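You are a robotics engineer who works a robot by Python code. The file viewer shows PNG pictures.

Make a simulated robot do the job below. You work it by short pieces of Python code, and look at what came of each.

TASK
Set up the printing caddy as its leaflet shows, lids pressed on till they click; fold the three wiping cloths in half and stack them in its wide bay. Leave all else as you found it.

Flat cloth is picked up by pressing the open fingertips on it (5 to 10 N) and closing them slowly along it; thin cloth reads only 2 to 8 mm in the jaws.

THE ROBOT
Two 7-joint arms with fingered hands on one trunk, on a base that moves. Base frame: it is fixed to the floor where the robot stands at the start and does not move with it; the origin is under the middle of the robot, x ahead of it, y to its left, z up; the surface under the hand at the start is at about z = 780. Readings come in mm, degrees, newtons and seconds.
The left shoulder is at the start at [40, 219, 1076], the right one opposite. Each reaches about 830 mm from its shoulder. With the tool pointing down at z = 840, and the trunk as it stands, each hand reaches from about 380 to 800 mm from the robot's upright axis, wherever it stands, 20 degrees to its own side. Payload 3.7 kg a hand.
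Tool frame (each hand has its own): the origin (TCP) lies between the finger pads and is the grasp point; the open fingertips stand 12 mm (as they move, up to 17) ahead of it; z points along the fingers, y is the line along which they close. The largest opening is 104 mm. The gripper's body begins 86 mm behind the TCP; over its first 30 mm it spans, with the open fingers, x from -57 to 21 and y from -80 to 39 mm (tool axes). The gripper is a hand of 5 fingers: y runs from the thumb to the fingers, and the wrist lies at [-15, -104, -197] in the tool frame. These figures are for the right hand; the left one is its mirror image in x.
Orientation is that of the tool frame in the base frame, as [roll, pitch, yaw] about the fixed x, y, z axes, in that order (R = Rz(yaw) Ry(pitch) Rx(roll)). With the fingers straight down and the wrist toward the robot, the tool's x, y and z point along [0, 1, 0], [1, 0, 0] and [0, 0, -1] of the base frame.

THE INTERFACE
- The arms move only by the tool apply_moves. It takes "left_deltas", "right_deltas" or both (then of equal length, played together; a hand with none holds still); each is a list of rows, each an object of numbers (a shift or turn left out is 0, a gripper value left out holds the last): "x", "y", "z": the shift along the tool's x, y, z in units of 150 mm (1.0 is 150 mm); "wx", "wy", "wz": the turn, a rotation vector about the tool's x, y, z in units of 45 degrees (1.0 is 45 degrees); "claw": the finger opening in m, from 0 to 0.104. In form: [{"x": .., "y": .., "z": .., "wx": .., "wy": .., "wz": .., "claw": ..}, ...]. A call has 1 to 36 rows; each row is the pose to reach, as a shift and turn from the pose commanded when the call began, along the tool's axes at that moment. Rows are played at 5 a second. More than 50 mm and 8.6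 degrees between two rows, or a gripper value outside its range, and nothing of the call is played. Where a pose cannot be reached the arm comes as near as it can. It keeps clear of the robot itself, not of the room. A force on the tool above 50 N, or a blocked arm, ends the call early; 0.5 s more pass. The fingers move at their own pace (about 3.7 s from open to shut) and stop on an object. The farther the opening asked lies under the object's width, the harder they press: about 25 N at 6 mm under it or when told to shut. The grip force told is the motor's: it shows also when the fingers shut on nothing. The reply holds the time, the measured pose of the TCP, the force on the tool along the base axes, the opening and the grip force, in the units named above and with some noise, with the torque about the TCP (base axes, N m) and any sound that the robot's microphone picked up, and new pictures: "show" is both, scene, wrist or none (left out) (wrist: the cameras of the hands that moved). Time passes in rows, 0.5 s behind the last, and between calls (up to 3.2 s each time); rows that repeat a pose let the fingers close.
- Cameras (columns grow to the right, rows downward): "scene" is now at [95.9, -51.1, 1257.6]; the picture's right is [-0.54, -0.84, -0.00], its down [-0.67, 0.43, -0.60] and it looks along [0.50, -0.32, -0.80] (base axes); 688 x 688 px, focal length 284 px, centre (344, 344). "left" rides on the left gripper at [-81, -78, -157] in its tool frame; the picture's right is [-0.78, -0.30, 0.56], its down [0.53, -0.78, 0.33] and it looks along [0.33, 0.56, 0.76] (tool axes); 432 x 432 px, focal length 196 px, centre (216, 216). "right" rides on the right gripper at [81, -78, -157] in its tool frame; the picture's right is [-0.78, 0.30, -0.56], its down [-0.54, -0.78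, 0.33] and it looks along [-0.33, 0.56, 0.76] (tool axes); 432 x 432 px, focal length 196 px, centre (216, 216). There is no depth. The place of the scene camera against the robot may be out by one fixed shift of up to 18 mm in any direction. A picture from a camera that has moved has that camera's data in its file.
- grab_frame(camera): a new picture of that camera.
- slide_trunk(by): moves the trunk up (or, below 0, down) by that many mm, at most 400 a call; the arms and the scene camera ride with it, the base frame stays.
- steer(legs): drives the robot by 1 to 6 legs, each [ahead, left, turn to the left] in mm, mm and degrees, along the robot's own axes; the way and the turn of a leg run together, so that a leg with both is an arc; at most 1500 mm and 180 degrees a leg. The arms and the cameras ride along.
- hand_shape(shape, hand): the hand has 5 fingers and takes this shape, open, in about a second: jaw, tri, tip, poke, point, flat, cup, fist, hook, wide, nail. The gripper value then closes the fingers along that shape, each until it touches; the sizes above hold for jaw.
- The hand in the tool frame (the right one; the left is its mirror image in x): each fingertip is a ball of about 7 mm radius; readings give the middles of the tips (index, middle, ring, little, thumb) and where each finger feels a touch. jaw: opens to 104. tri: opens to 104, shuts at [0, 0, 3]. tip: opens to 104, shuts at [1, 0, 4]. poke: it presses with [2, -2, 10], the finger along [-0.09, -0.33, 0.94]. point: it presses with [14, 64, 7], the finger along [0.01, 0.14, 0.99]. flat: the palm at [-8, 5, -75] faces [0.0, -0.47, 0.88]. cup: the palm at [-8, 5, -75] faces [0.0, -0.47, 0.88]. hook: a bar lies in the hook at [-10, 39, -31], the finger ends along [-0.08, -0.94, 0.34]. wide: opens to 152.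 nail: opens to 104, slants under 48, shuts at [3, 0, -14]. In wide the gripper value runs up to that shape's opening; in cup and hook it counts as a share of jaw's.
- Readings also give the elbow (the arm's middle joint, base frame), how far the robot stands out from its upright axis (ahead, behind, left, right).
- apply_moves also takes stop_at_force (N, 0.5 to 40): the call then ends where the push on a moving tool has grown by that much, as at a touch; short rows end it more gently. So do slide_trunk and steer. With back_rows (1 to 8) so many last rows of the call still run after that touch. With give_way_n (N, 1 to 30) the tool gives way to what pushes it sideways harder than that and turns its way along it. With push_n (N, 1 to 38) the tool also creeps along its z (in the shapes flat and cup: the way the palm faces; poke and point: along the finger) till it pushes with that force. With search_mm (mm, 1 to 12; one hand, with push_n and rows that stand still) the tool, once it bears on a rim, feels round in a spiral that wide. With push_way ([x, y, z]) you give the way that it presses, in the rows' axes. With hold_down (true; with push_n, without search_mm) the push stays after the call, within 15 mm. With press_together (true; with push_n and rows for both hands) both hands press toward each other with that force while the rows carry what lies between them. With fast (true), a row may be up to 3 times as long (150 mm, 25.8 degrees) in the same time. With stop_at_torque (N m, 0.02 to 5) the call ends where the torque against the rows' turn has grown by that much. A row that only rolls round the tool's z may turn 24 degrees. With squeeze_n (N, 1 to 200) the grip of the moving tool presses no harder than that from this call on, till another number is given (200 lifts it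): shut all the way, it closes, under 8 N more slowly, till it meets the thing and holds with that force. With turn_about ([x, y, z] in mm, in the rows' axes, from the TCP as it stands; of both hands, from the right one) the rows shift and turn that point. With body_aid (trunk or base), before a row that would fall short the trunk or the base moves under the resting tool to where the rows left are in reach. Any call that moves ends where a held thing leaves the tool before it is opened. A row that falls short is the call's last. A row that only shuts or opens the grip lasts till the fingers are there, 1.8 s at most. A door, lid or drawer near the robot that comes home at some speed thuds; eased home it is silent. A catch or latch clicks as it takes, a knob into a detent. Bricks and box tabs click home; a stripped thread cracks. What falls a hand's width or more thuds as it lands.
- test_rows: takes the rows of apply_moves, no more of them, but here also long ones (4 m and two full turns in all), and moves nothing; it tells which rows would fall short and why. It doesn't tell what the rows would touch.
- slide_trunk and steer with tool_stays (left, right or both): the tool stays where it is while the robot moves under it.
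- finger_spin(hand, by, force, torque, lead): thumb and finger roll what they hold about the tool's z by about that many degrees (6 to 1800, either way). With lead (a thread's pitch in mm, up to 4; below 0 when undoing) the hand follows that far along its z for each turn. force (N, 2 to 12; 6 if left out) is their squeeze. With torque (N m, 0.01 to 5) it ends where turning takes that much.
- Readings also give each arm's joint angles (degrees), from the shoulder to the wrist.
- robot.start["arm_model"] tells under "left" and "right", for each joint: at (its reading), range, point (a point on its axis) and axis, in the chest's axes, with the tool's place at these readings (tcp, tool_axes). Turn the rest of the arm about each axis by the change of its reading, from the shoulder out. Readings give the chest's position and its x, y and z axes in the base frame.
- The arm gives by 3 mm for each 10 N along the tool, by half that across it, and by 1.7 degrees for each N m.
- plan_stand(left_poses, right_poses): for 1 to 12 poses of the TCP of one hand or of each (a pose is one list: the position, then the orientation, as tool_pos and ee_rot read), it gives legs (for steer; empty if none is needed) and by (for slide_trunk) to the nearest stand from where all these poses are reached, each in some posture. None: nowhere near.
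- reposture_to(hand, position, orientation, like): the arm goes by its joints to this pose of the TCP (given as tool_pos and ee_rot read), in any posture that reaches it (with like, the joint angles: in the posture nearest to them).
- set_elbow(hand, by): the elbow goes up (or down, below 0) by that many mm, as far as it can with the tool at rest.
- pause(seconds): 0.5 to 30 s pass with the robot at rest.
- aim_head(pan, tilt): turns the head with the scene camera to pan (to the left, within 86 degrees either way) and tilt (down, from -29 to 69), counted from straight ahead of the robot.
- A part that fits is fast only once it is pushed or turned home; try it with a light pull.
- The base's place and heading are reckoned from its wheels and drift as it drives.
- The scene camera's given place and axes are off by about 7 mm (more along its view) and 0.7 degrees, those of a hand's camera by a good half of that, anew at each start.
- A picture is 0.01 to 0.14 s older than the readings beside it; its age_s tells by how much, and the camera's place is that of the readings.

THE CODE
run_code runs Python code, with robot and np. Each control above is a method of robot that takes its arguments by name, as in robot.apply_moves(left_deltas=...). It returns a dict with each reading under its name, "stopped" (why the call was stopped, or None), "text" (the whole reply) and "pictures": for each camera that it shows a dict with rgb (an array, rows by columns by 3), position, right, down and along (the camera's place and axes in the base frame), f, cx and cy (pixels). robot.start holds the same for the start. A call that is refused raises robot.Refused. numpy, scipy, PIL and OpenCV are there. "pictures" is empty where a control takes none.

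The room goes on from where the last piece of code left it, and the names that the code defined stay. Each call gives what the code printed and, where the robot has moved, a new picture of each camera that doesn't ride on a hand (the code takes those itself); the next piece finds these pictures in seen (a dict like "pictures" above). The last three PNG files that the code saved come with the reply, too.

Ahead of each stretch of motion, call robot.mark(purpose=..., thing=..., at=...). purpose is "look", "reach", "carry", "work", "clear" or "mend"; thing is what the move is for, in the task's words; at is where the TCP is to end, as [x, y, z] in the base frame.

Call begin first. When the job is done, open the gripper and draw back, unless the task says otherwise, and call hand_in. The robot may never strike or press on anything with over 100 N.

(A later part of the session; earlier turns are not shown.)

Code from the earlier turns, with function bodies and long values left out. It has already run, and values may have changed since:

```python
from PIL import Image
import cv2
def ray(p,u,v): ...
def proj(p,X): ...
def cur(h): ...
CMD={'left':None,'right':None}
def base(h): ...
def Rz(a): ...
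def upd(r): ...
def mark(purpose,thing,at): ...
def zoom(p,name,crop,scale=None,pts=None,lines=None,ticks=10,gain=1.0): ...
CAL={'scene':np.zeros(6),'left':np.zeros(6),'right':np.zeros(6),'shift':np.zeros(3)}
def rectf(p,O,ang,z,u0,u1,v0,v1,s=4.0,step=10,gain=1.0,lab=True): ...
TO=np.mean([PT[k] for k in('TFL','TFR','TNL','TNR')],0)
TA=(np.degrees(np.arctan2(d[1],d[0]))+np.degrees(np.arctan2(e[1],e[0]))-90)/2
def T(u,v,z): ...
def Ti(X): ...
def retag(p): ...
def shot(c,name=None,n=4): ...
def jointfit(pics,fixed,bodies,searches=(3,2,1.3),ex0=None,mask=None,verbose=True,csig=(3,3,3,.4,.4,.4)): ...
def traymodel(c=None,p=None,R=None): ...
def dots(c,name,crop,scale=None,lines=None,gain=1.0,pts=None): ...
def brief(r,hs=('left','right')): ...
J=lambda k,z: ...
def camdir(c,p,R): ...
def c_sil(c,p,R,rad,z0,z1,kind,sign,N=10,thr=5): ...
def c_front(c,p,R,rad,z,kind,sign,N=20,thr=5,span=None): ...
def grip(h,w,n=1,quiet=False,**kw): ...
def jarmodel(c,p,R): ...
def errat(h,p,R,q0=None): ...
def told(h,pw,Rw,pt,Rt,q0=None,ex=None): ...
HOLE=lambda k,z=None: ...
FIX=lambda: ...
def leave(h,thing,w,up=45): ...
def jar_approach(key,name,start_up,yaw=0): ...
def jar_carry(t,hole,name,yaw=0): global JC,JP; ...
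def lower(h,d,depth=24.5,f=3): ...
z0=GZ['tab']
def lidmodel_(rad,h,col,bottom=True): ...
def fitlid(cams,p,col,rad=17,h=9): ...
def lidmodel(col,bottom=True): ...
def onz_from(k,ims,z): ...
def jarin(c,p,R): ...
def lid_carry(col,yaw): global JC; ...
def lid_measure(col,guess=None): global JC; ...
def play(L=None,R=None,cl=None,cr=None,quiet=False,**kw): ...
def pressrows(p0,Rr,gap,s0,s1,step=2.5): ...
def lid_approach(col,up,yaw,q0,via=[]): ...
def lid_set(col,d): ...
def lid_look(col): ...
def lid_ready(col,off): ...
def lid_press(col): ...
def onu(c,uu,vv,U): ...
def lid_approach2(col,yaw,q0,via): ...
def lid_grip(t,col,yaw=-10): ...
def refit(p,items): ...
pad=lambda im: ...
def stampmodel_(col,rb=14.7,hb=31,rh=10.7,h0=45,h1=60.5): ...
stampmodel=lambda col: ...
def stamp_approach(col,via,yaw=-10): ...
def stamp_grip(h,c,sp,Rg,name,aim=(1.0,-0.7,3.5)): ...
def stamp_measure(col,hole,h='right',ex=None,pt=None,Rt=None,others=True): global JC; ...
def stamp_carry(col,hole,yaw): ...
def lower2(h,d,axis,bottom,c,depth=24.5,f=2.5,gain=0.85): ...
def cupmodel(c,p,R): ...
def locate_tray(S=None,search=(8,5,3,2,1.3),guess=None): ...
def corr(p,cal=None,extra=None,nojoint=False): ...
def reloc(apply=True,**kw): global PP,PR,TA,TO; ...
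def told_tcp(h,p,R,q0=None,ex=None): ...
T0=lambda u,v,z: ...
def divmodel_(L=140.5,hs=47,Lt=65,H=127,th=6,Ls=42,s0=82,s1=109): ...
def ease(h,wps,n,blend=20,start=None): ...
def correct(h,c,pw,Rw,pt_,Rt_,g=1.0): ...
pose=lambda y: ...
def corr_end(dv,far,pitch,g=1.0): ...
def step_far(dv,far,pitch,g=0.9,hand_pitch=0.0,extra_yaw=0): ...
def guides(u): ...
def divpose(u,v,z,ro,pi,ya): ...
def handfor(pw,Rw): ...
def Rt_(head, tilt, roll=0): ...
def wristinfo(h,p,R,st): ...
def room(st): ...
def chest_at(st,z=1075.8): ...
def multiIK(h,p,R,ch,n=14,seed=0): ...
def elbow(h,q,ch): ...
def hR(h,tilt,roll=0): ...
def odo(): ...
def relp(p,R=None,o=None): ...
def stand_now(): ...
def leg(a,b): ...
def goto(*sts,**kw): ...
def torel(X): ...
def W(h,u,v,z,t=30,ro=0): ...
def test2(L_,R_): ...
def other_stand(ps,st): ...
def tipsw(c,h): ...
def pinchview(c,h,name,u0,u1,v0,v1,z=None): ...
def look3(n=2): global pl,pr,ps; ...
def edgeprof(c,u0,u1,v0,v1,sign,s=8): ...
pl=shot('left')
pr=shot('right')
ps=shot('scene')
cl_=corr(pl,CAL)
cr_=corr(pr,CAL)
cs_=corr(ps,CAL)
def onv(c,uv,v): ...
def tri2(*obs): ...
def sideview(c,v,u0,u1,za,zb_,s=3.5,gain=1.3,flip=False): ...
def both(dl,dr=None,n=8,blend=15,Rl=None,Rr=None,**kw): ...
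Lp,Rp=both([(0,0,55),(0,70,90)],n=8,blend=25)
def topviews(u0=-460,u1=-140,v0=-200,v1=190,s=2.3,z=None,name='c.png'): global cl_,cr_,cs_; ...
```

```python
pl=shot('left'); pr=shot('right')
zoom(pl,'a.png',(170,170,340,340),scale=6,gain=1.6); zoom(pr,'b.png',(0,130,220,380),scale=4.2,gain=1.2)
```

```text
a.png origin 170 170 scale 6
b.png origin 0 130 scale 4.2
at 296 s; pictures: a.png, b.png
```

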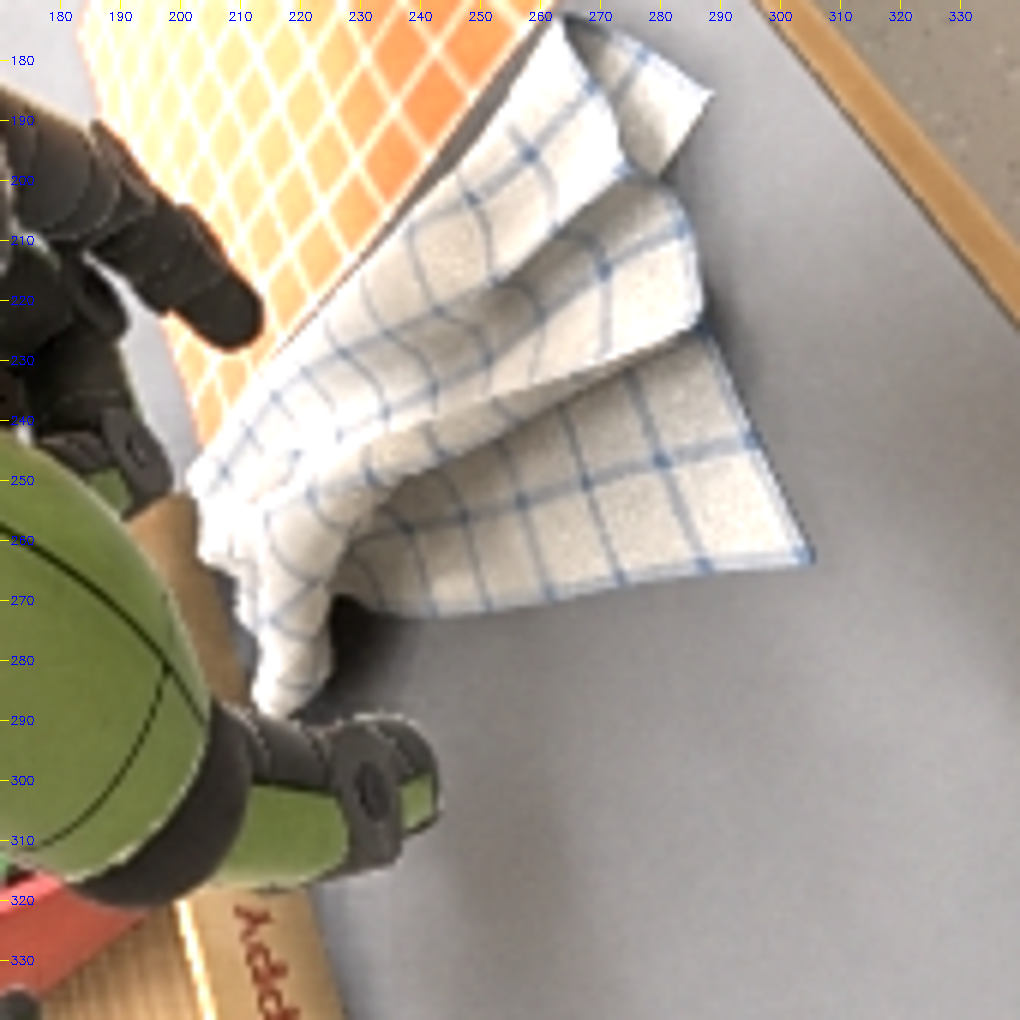

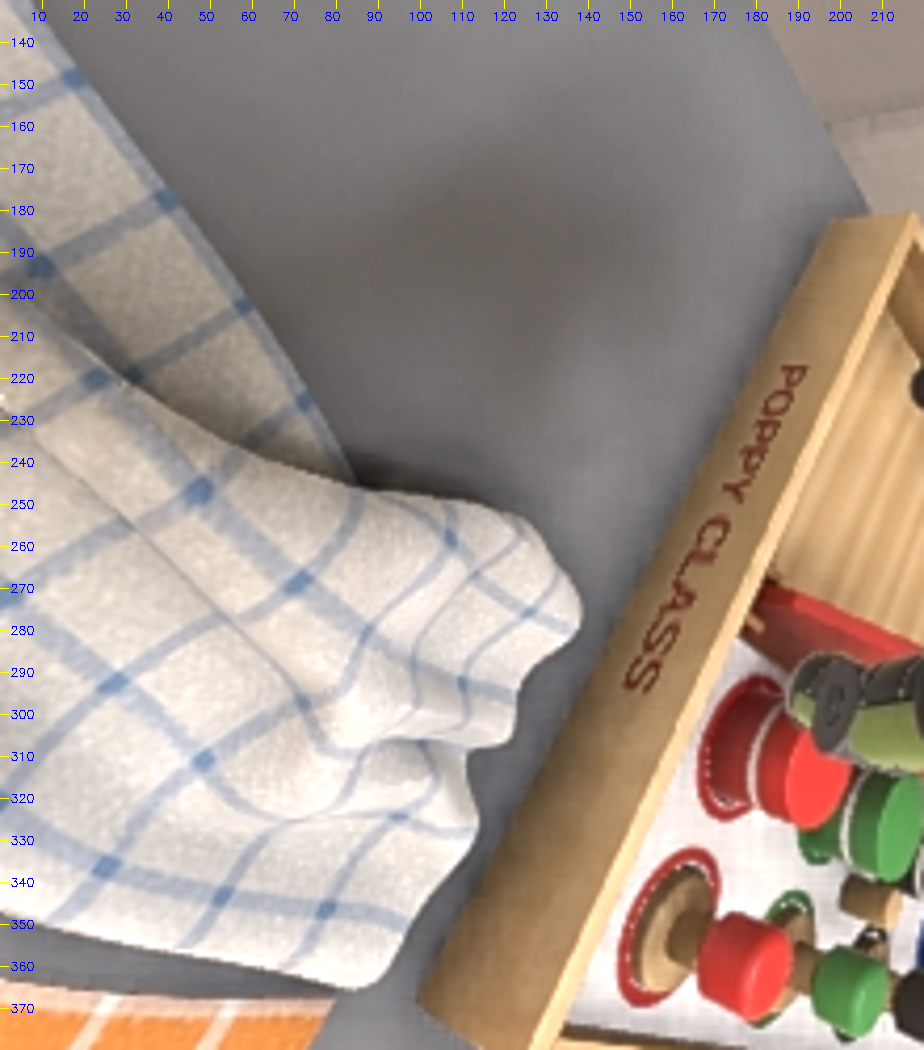

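```python
a=stand_now()
mark('reach','orange wiping cloth',T(-204,-276,900))
r=goto((a[0],a[1]-257,a[2]))
c=reloc()
look3(4); topviews(u0=-460,u1=-140,v0=-440,v1=-110,s=3)
```

```text
legs [[ -86.9 -241.8    0. ]]
t 297.9 stopped: None
  left [195.2, -107.2, 905.0] [-179.3, -29.4, -10.7] F [-0.1, 0.0, 0.3] M [0.01, 0.0, 0.03] w 66.4 gf 0.1 q [90, 21, -89, 116, 73, -48, -19]
  right [391.4, -148.1, 900.2] [-179.1, 29.7, 169.1] F [-0.4, -0.1, 0.3] M [0.0, -0.06, -0.01] w 63.4 gf 0.0 q [93, 52, -93, 102, 76, -45, -22]
stand [-788.1 -311.6   20.1]
  scene/b0 375/439 0.23
  ex scene [-0.0, 0.0, 0.07, 0.03, -0.07, 0.0]
tray shift [ 1.6  1.1 -0. ] 0.06
tcp [-393.1 -278.5  902.2] [-196.3 -283.3  903.3]
at 298 s; pictures: scene, a.png, b.png, c.png
```

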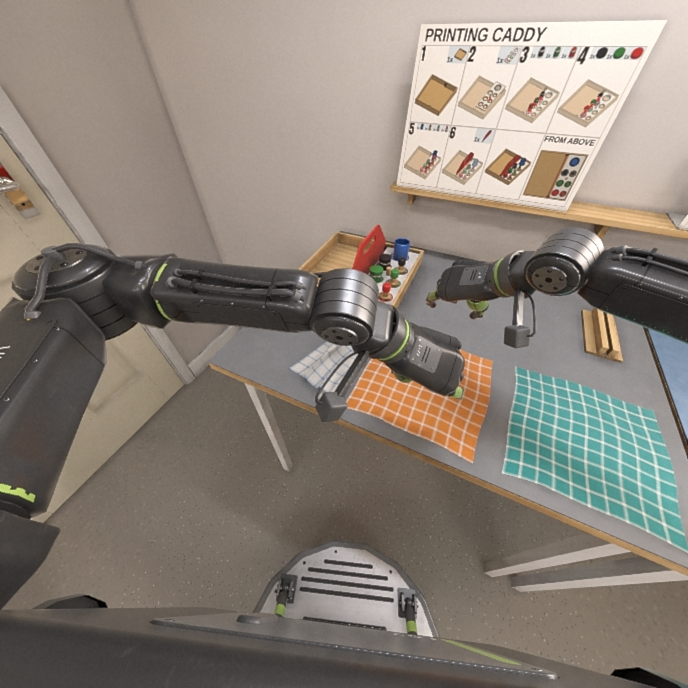

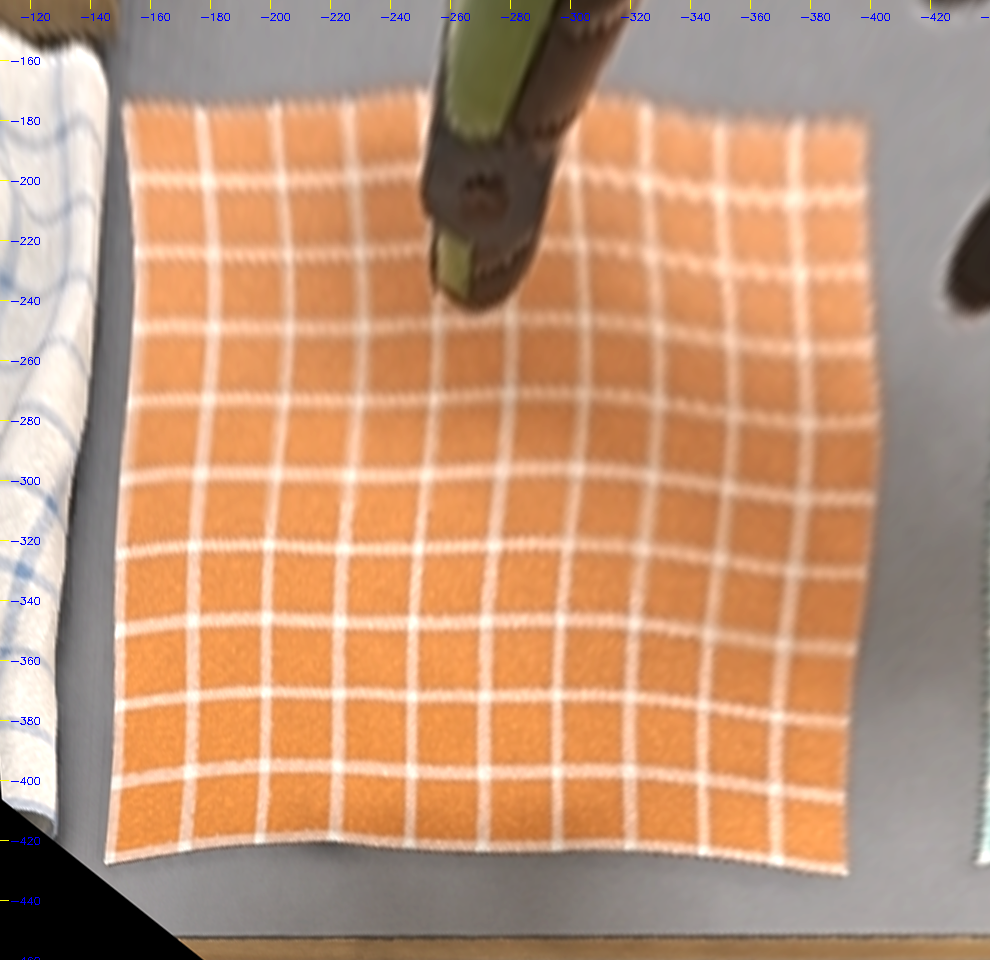

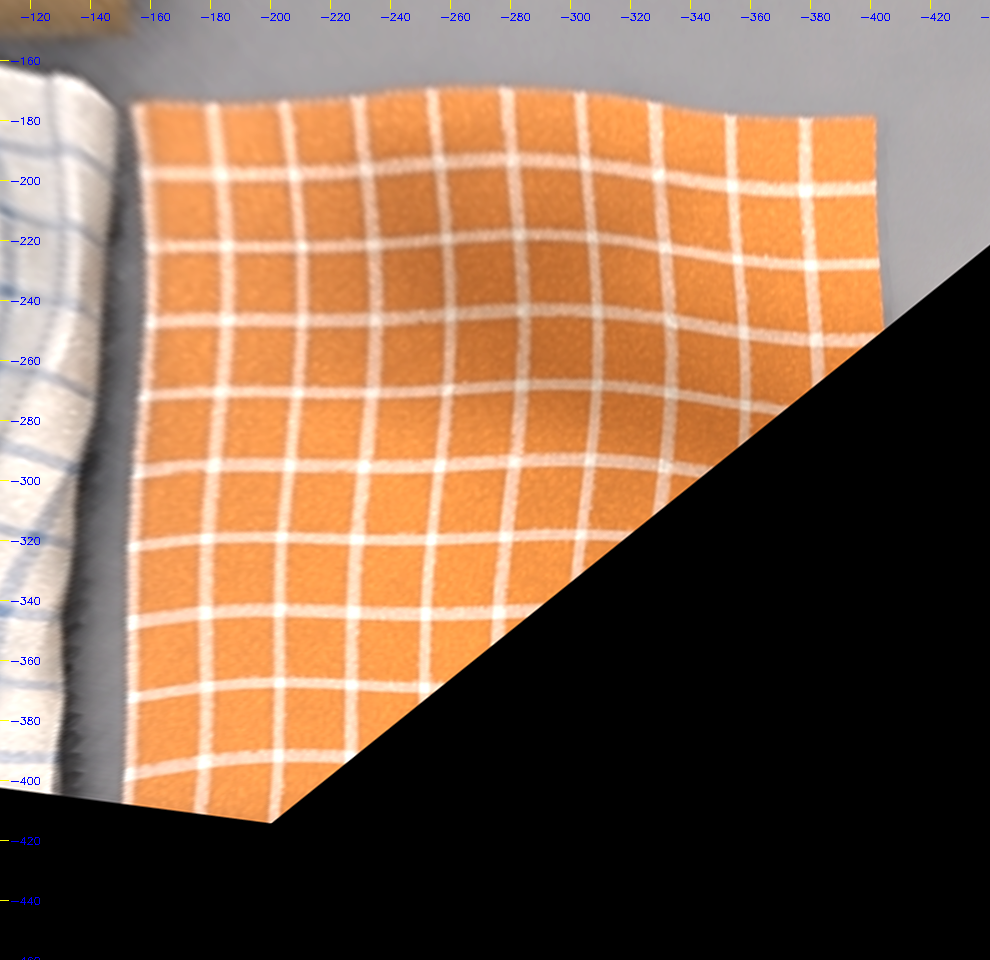

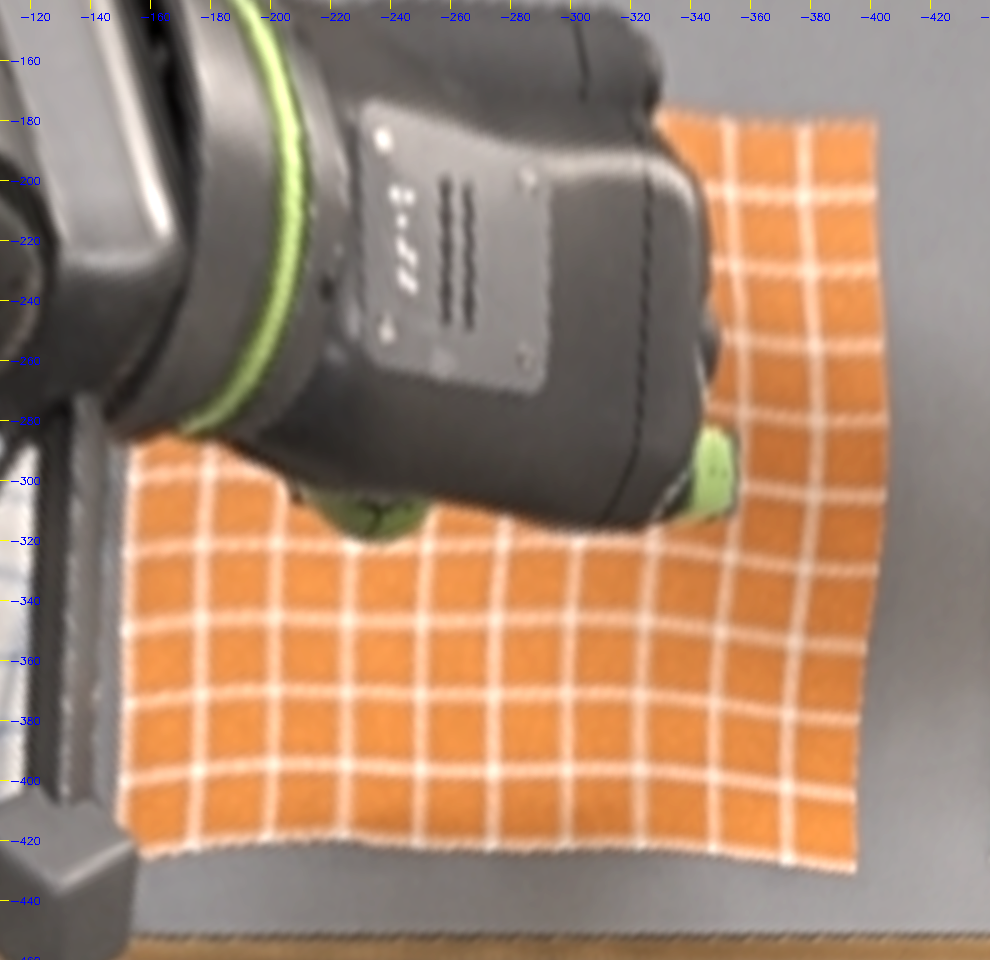

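```python
def aim(h,c,u,v,z,t=30,ro=0):
    """told pose for a true tray-frame pose, by the present picture's error"""
    p,R=cur(h); e=c['tp']-p
    pw,Rw=W(h,u,v,z,t,ro); pt_,Rt=told_tcp(h,pw,Rw)
    return pt_,Rt
Lq=aim('left',cl_,-399,-272,794); Rq=aim('right',cr_,-208,-278,794)
mark('reach','orange wiping cloth',Rq[0])
r=play(L=ease('left',[Lq],8),R=ease('right',[Rq],8),cl=68,cr=68)
mark('work','orange wiping cloth',Rq[0])
def press_close(cw,hold=5,F=8,sq=15,hs=('left','right')):
    rows=[{}]*hold+[{'claw':float(w)/1000} for w in cw]
    r=upd(robot.apply_moves(**{h+'_deltas':rows for h in hs},push_n=F,squeeze_n=sq)); brief(r,hs)
    for h in hs: CMD[h]=None; print(h,r[h+'_fingertips'][0],r[h+'_fingertips'][4])
    return r
r=press_close([61,54,47,40,33])
look3(3)
zoom(pl,'a.png',(140,160,330,390),scale=4.5,gain=1.4); zoom(pr,'b.png',(0,0,260,400),scale=2.6,gain=1.2); zoom(ps,'c.png',(320,300,520,480),scale=5)
```

```text
t 300.1 stopped: None
  left [190.4, -98.7, 796.2] [-180.0, -30.1, -10.3] F [-0.1, 0.0, 0.5] M [0.03, 0.01, 0.02] w 68.8 gf 0.1 q [76, 23, -96, 114, 55, -41, -18]
  right [378.4, -140.1, 790.3] [-179.3, 30.1, 169.8] F [-0.4, -0.2, 0.7] M [0.0, -0.04, 0.0] w 65.4 gf 0.0 q [79, 50, -96, 102, 59, -35, -15]
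t 304.7 stopped: stopped in row 10 (right hand): the held thing left the tool; the commanded pose is now the measured one
  left [195.1, -101.3, 794.7] [179.7, -30.4, -10.3] F [-1.0, 0.3, 3.7] M [-0.01, 0.0, 0.01] w 31.7 gf 0.1 q [76, 22, -96, 113, 56, -40, -19]
  right [383.6, -138.2, 788.5] [179.8, 30.4, 169.5] F [-0.6, -0.4, 4.7] M [0.02, -0.07, 0.01] w 36.2 gf 0.0 q [78, 50, -95, 100, 59, -34, -16]
  > left_mean force: [-0.8, 0.15, 7.15]
  > left_touch: [[-3.4, 31.2, 13.6], -, -, -, [-3.1, -30.0, 11.9]]
  > right_mean force: [-1.11, 0.12, 6.52]
  > right_touch: [[2.2, 35.4, 13.1], -, -, -, [2.5, -30.8, 12.3]]
left [-0.1, 27.8, 5.2] [-0.1, -27.5, 2.5]
right [-1.3, 32.2, 5.5] [-1.2, -26.6, 3.3]
a.png origin 140 160 scale 4.5
b.png origin 0 0 scale 2.6
c.png origin 320 300 scale 5
at 305 s; pictures: scene, a.png, b.png, c.png
```

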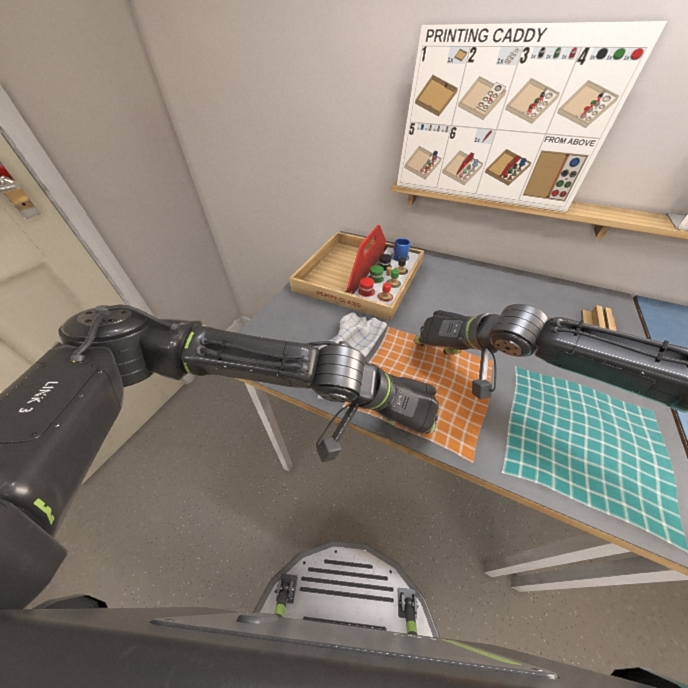

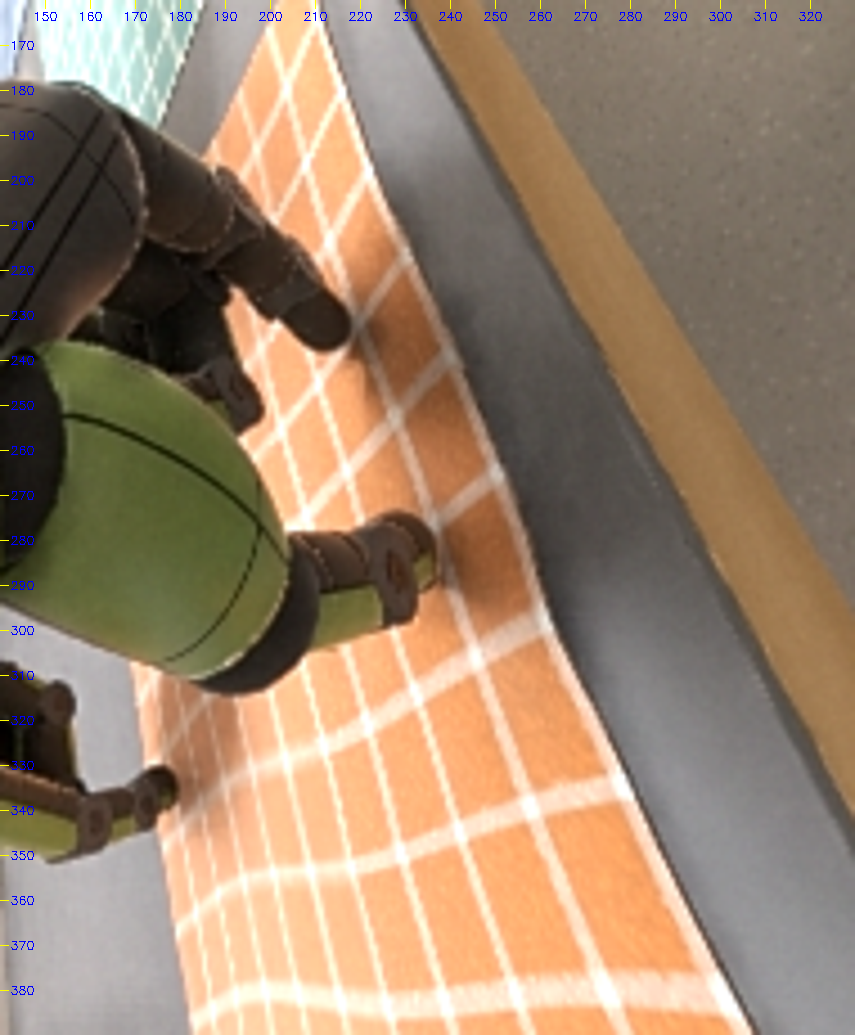

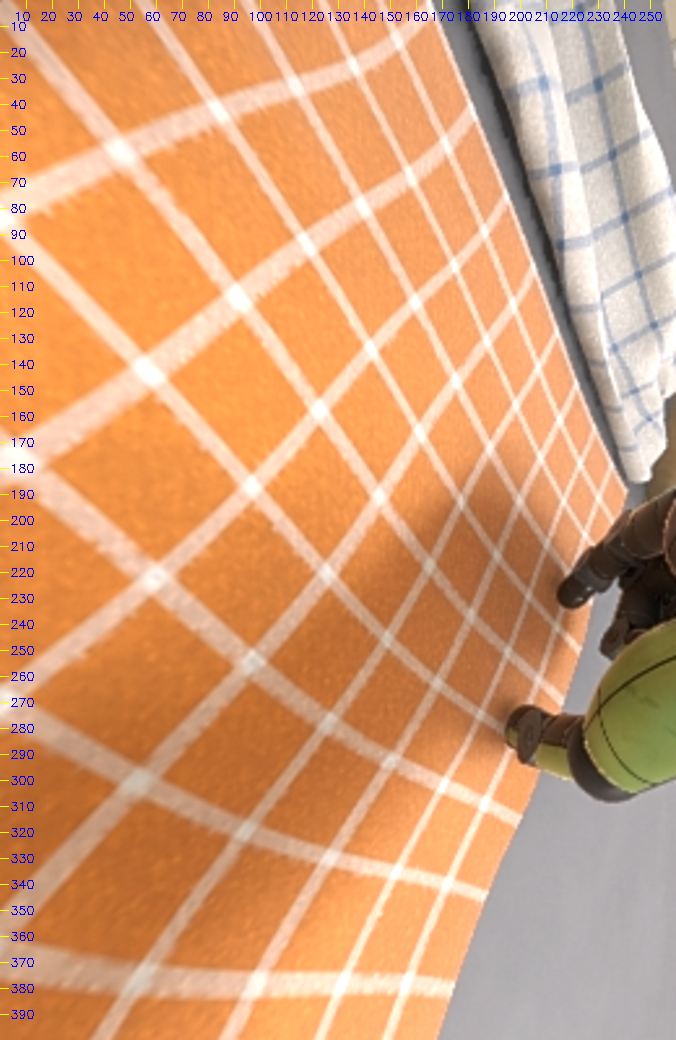

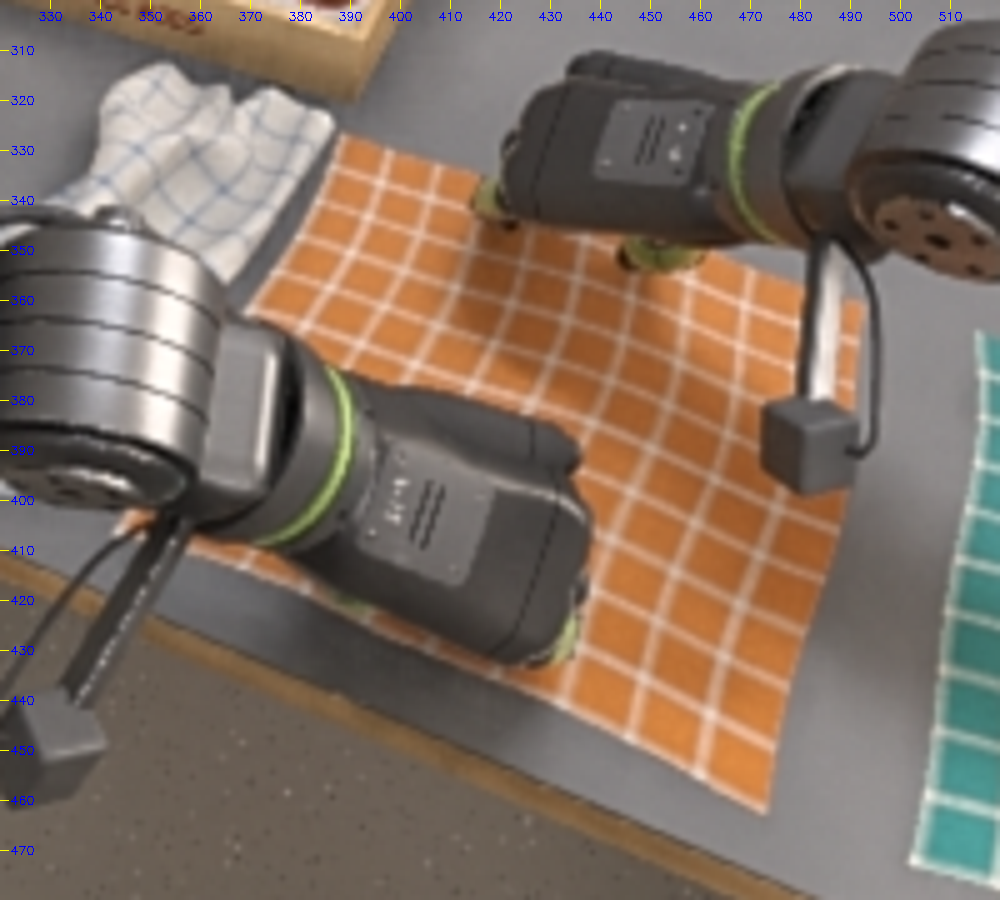

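```python
def reopen(w,Lq,Rq,n=9):
    up=np.array([0,0,4.])
    return play(L=[(Lq[0]+up,Lq[1])]*n+[Lq],R=[(Rq[0]+up,Rq[1])]*n+[Rq],cl=w,cr=w+2,quiet=True)
mark('mend','orange wiping cloth',Rq[0])
r=reopen(88,Lq,Rq,n=10); print(r['left_gripper_width'],r['right_gripper_width'],r['left_fingertips'][0],r['left_fingertips'][4],r['right_fingertips'][0],r['right_fingertips'][4])
mark('work','orange wiping cloth',Rq[0])
r=press_close([83,78,73,68,63],hold=5,F=7)
look3(3)
zoom(pl,'a.png',(140,160,330,390),scale=4.5,gain=1.4); zoom(pr,'b.png',(0,0,260,400),scale=2.6,gain=1.2); zoom(ps,'c.png',(320,300,520,480),scale=5)
```

```text
85.4 90.2 [0.7, 50.4, 4.3] [-0.6, -51.6, 2.4] [-0.4, 50.7, 3.8] [-0.2, -52.9, 3.1]
t 312.9 stopped: None
  left [192.3, -101.7, 793.1] [179.2, -30.6, -10.2] F [-1.5, -2.4, 7.5] M [-0.12, 0.02, -0.01] w 31.8 gf 1.0 q [76, 23, -96, 113, 55, -40, -19]
  right [381.0, -141.6, 788.1] [-179.8, 30.5, 169.2] F [0.0, 1.2, 7.5] M [0.02, -0.1, -0.01] w 51.7 gf 10.1 q [78, 50, -95, 101, 58, -34, -15]
  > left_mean force: [-0.84, -0.59, 6.79]
  > left_touch: [[-1.9, 25.3, 12.9], -, -, -, [-3.0, -18.8, 12.1]]
  > right_mean force: [-0.96, 0.23, 6.74]
  > right_touch: [[3.6, 33.6, 12.5], -, -, -, [2.0, -35.1, 12.1]]
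left [0.9, 23.9, 3.5] [1.4, -16.8, 1.5]
right [-0.5, 31.6, 3.7] [-0.6, -30.6, 1.9]
a.png origin 140 160 scale 4.5
b.png origin 0 0 scale 2.6
c.png origin 320 300 scale 5
at 313 s; pictures: scene, a.png, b.png, c.png
```

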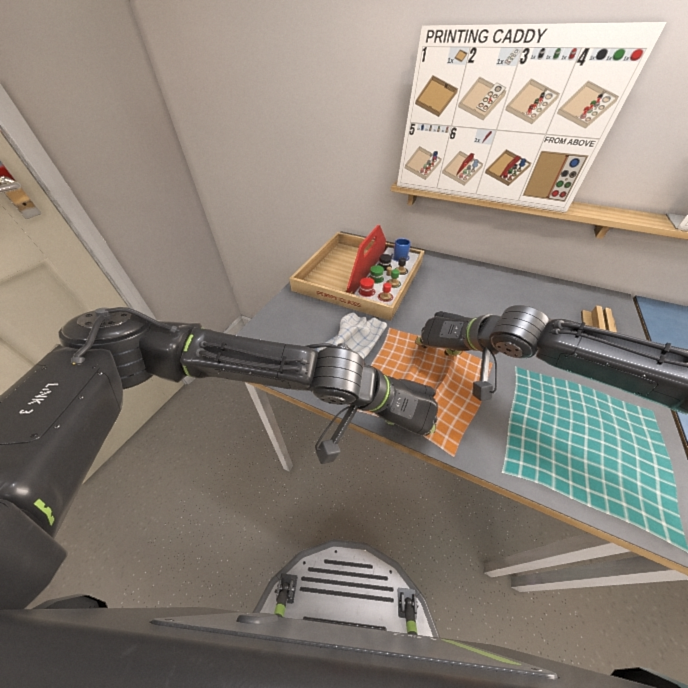

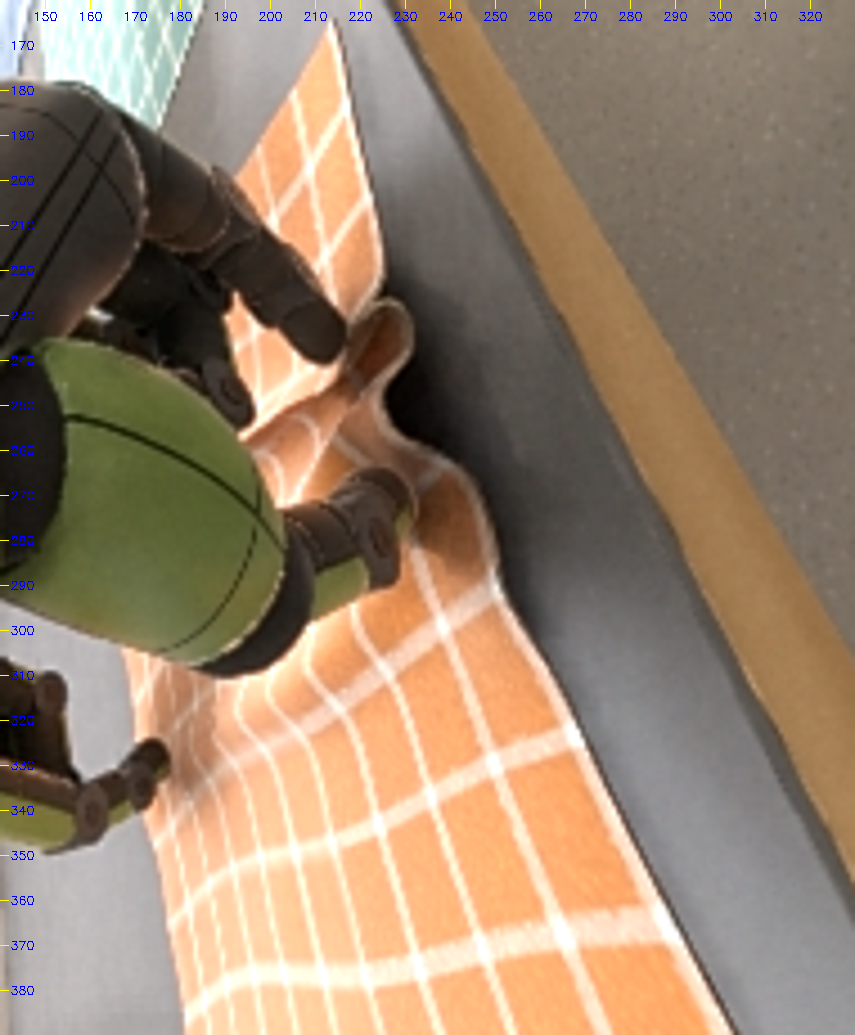

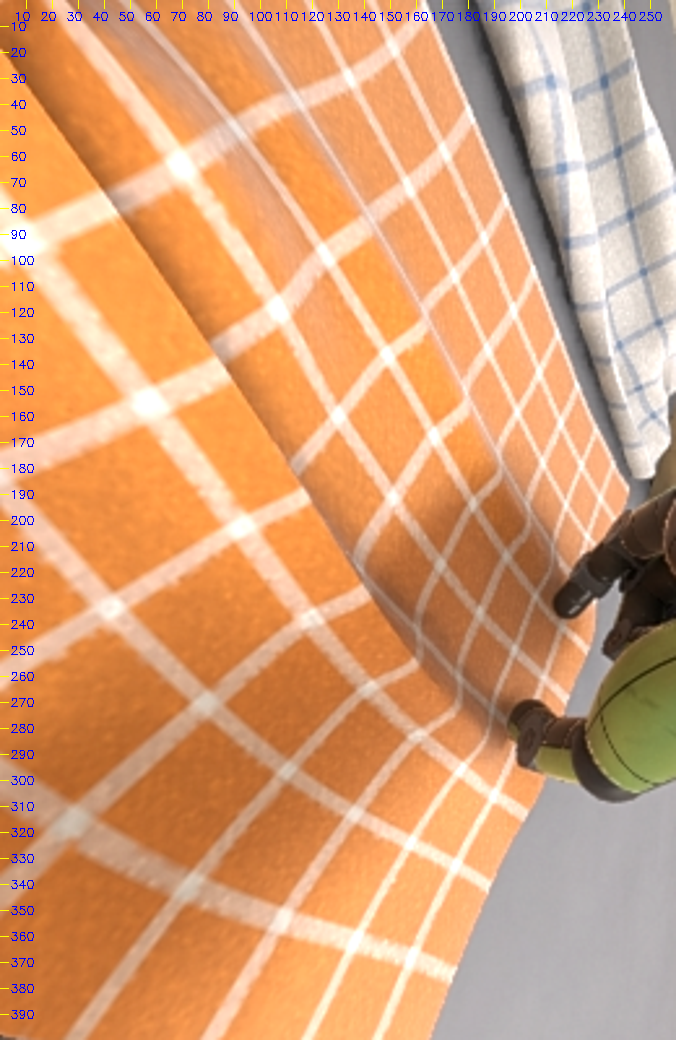

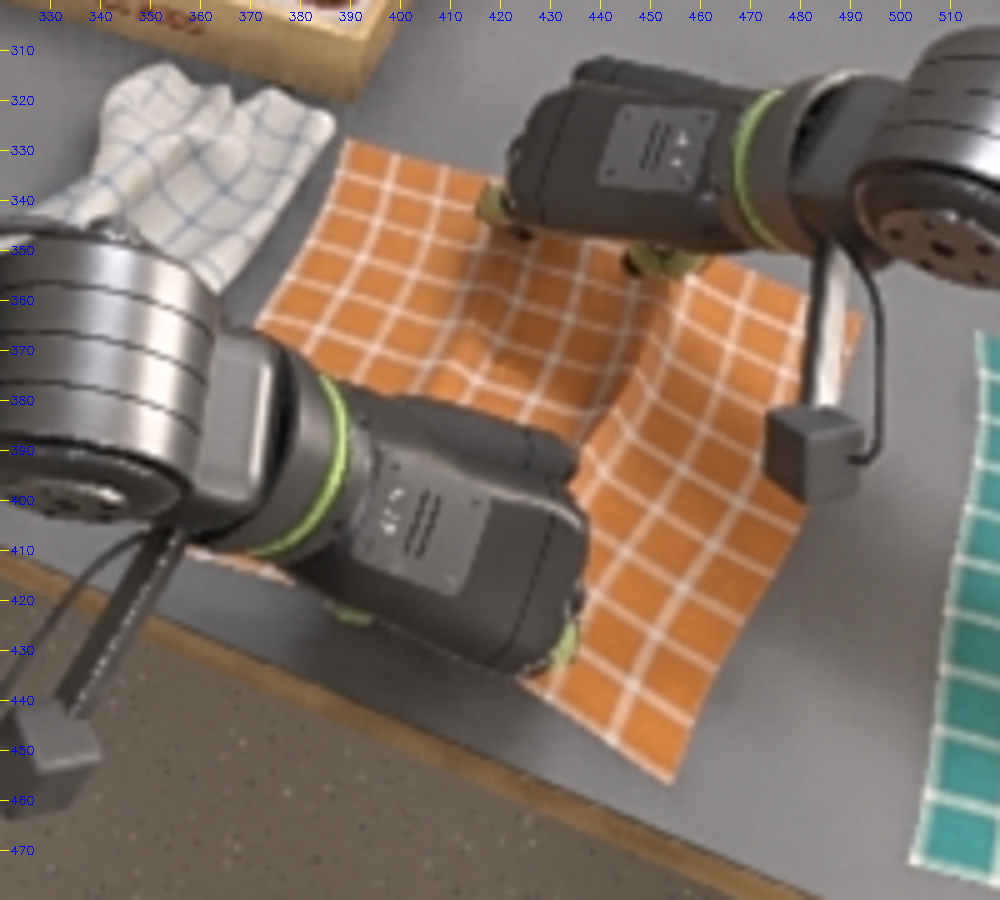

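```python
pl=shot('left',n=8); pr=shot('right',n=8); ps=shot('scene',n=8)
zoom(pl,'a.png',(180,200,270,310),scale=9,gain=1.7)
cl_=corr(pl,CAL); cr_=corr(pr,CAL); cs_=corr(ps,CAL)
Image.fromarray(rectf(cl_,TO,TA,z0+3,-450,-300,-410,-140,s=4.5,step=20,gain=1.4)).save('b.png')
Image.fromarray(rectf(cr_,TO,TA,z0+3,-400,-150,-410,-140,s=4,step=20,gain=1.1)).save('c.png')
print([Ti(x) for x in tipsw(cl_,'left')],[Ti(x) for x in tipsw(cr_,'right')])
```

```text
a.png origin 180 200 scale 9
[array([-395.2, -297.5,  787.7]), array([-395.6, -256.8,  789.3])] [array([-204.4, -246.7,  788.8]), array([-205.3, -308.9,  790.3])]
at 313 s; pictures: a.png, b.png, c.png
```

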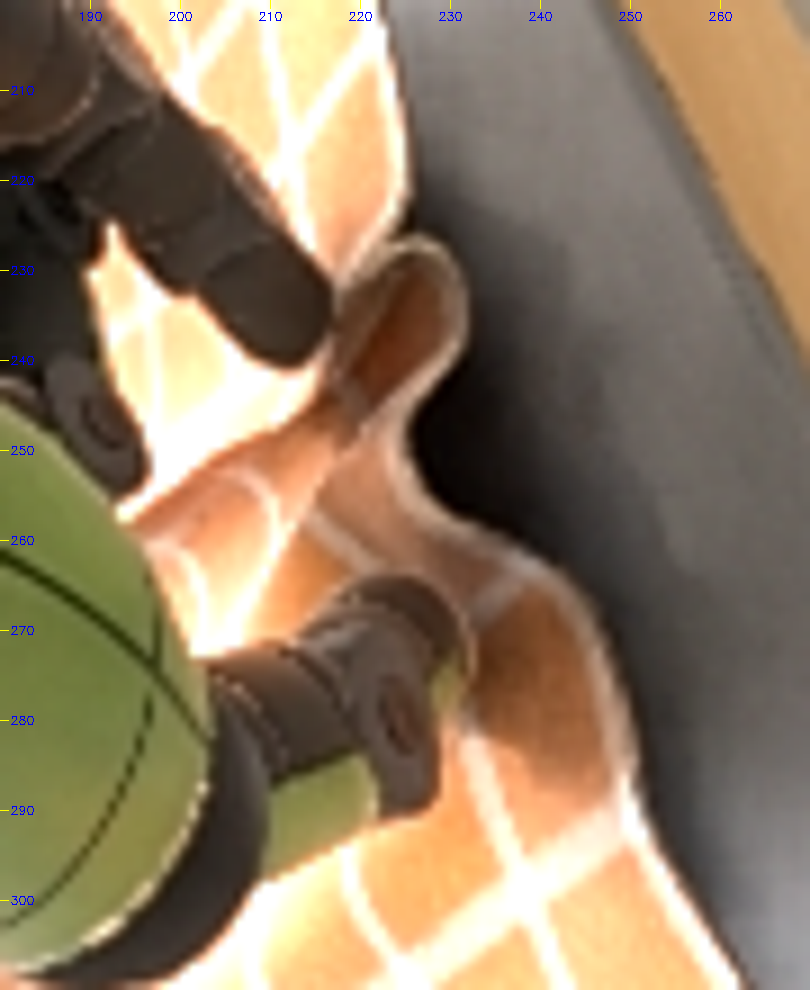

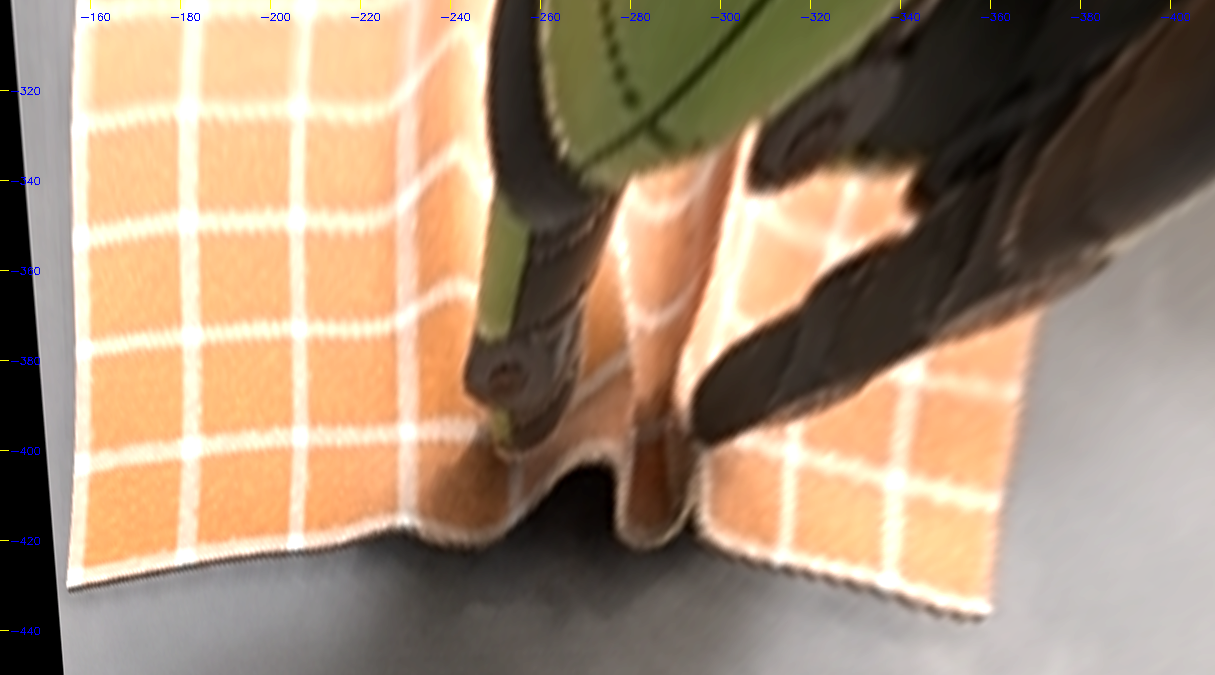

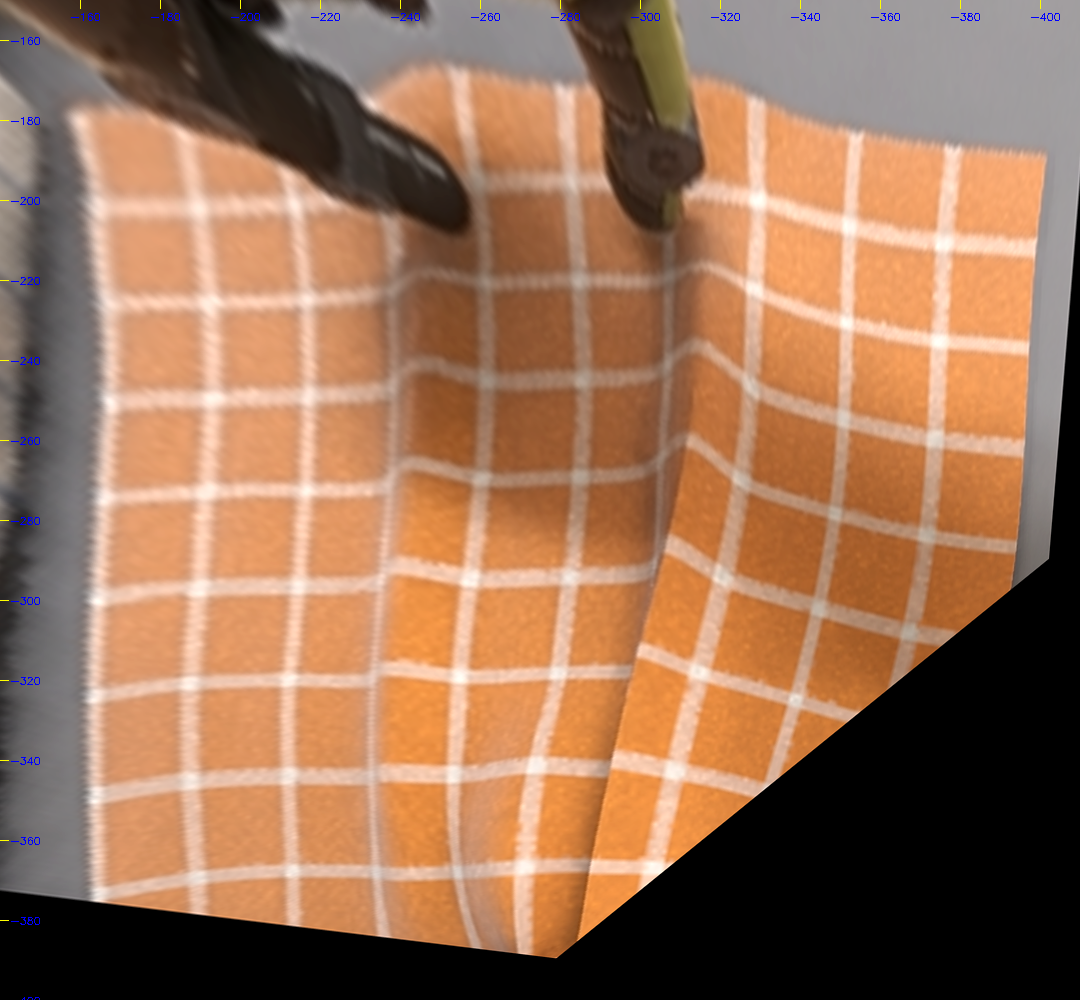

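```python
E=Rz(TA); CMD['left']=CMD['right']=None
(a,A),(b,B)=base('left'),base('right')
n=15
Lp=[(a+E@np.array([-5*min(1,(i+1)/3),2*min(1,(i+1)/8),0]),A) for i in range(n)]
Rp=[(b+E@np.array([6*min(1,max(0,(i-2)/4)),0,16*min(1,(i+1)/3)]),B) for i in range(n)]
mark('mend','orange wiping cloth',Lp[-1][0])
r=play(L=Lp,R=Rp,cl=104,cr=48); CMD['left']=CMD['right']=None
def tops(u0=-450,u1=-150,v0=-420,v1=-130,s=3.6,g=1.25):
    global cl_,cr_,cs_
    look3(3); cl_=corr(pl,CAL); cr_=corr(pr,CAL); cs_=corr(ps,CAL)
    for c,h,nm in ((cl_,'left','a.png'),(cr_,'right','b.png')):
        im=rectf(c,TO,TA,z0+2,u0,u1,v0,v1,s=s,step=20,gain=g)
        for X in tipsw(c,h):
            q=Ti(X); cv2.circle(im,(int((v1-q[1])*s),int((u1-q[0])*s)),5,(255,0,255),2)
        Image.fromarray(im).save(nm); print(h,'tcp',Ti(c['tp']),'tips',[Ti(x) for x in tipsw(c,h)])
    Image.fromarray(rectf(cs_,TO,TA,z0+2,u0,u1,v0,v1,s=s*0.8,step=20,gain=g)).save('c.png')
tops()
```

```text
!!  right ended 5.1 mm off
t 316.5 stopped: None
  left [189.0, -97.3, 791.5] [179.7, -30.5, -10.3] F [-1.1, 0.0, 7.4] M [0.11, -0.04, 0.08] w 101.0 gf 0.0 q [75, 23, -96, 115, 54, -41, -18]
  right [386.8, -144.1, 799.2] [-179.4, 30.1, 169.3] F [-0.6, 0.1, 0.6] M [-0.04, -0.06, -0.04] w 47.4 gf 0.1 q [80, 50, -95, 100, 62, -36, -17]
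  > left_mean force: [-1.09, 0.75, 6.55]
  > right_mean force: [-0.65, 0.1, 0.5]
left tcp [-401.7 -270.2  788.5] tips [array([-399.6, -328. ,  785.8]), array([-399.8, -211.6,  787.6])]
right tcp [-200.7 -280.1  802.6] tips [array([-198.1, -248.6,  799.4]), array([-198.6, -311.6,  799.8])]
at 316 s; pictures: scene, a.png, b.png, c.png
```

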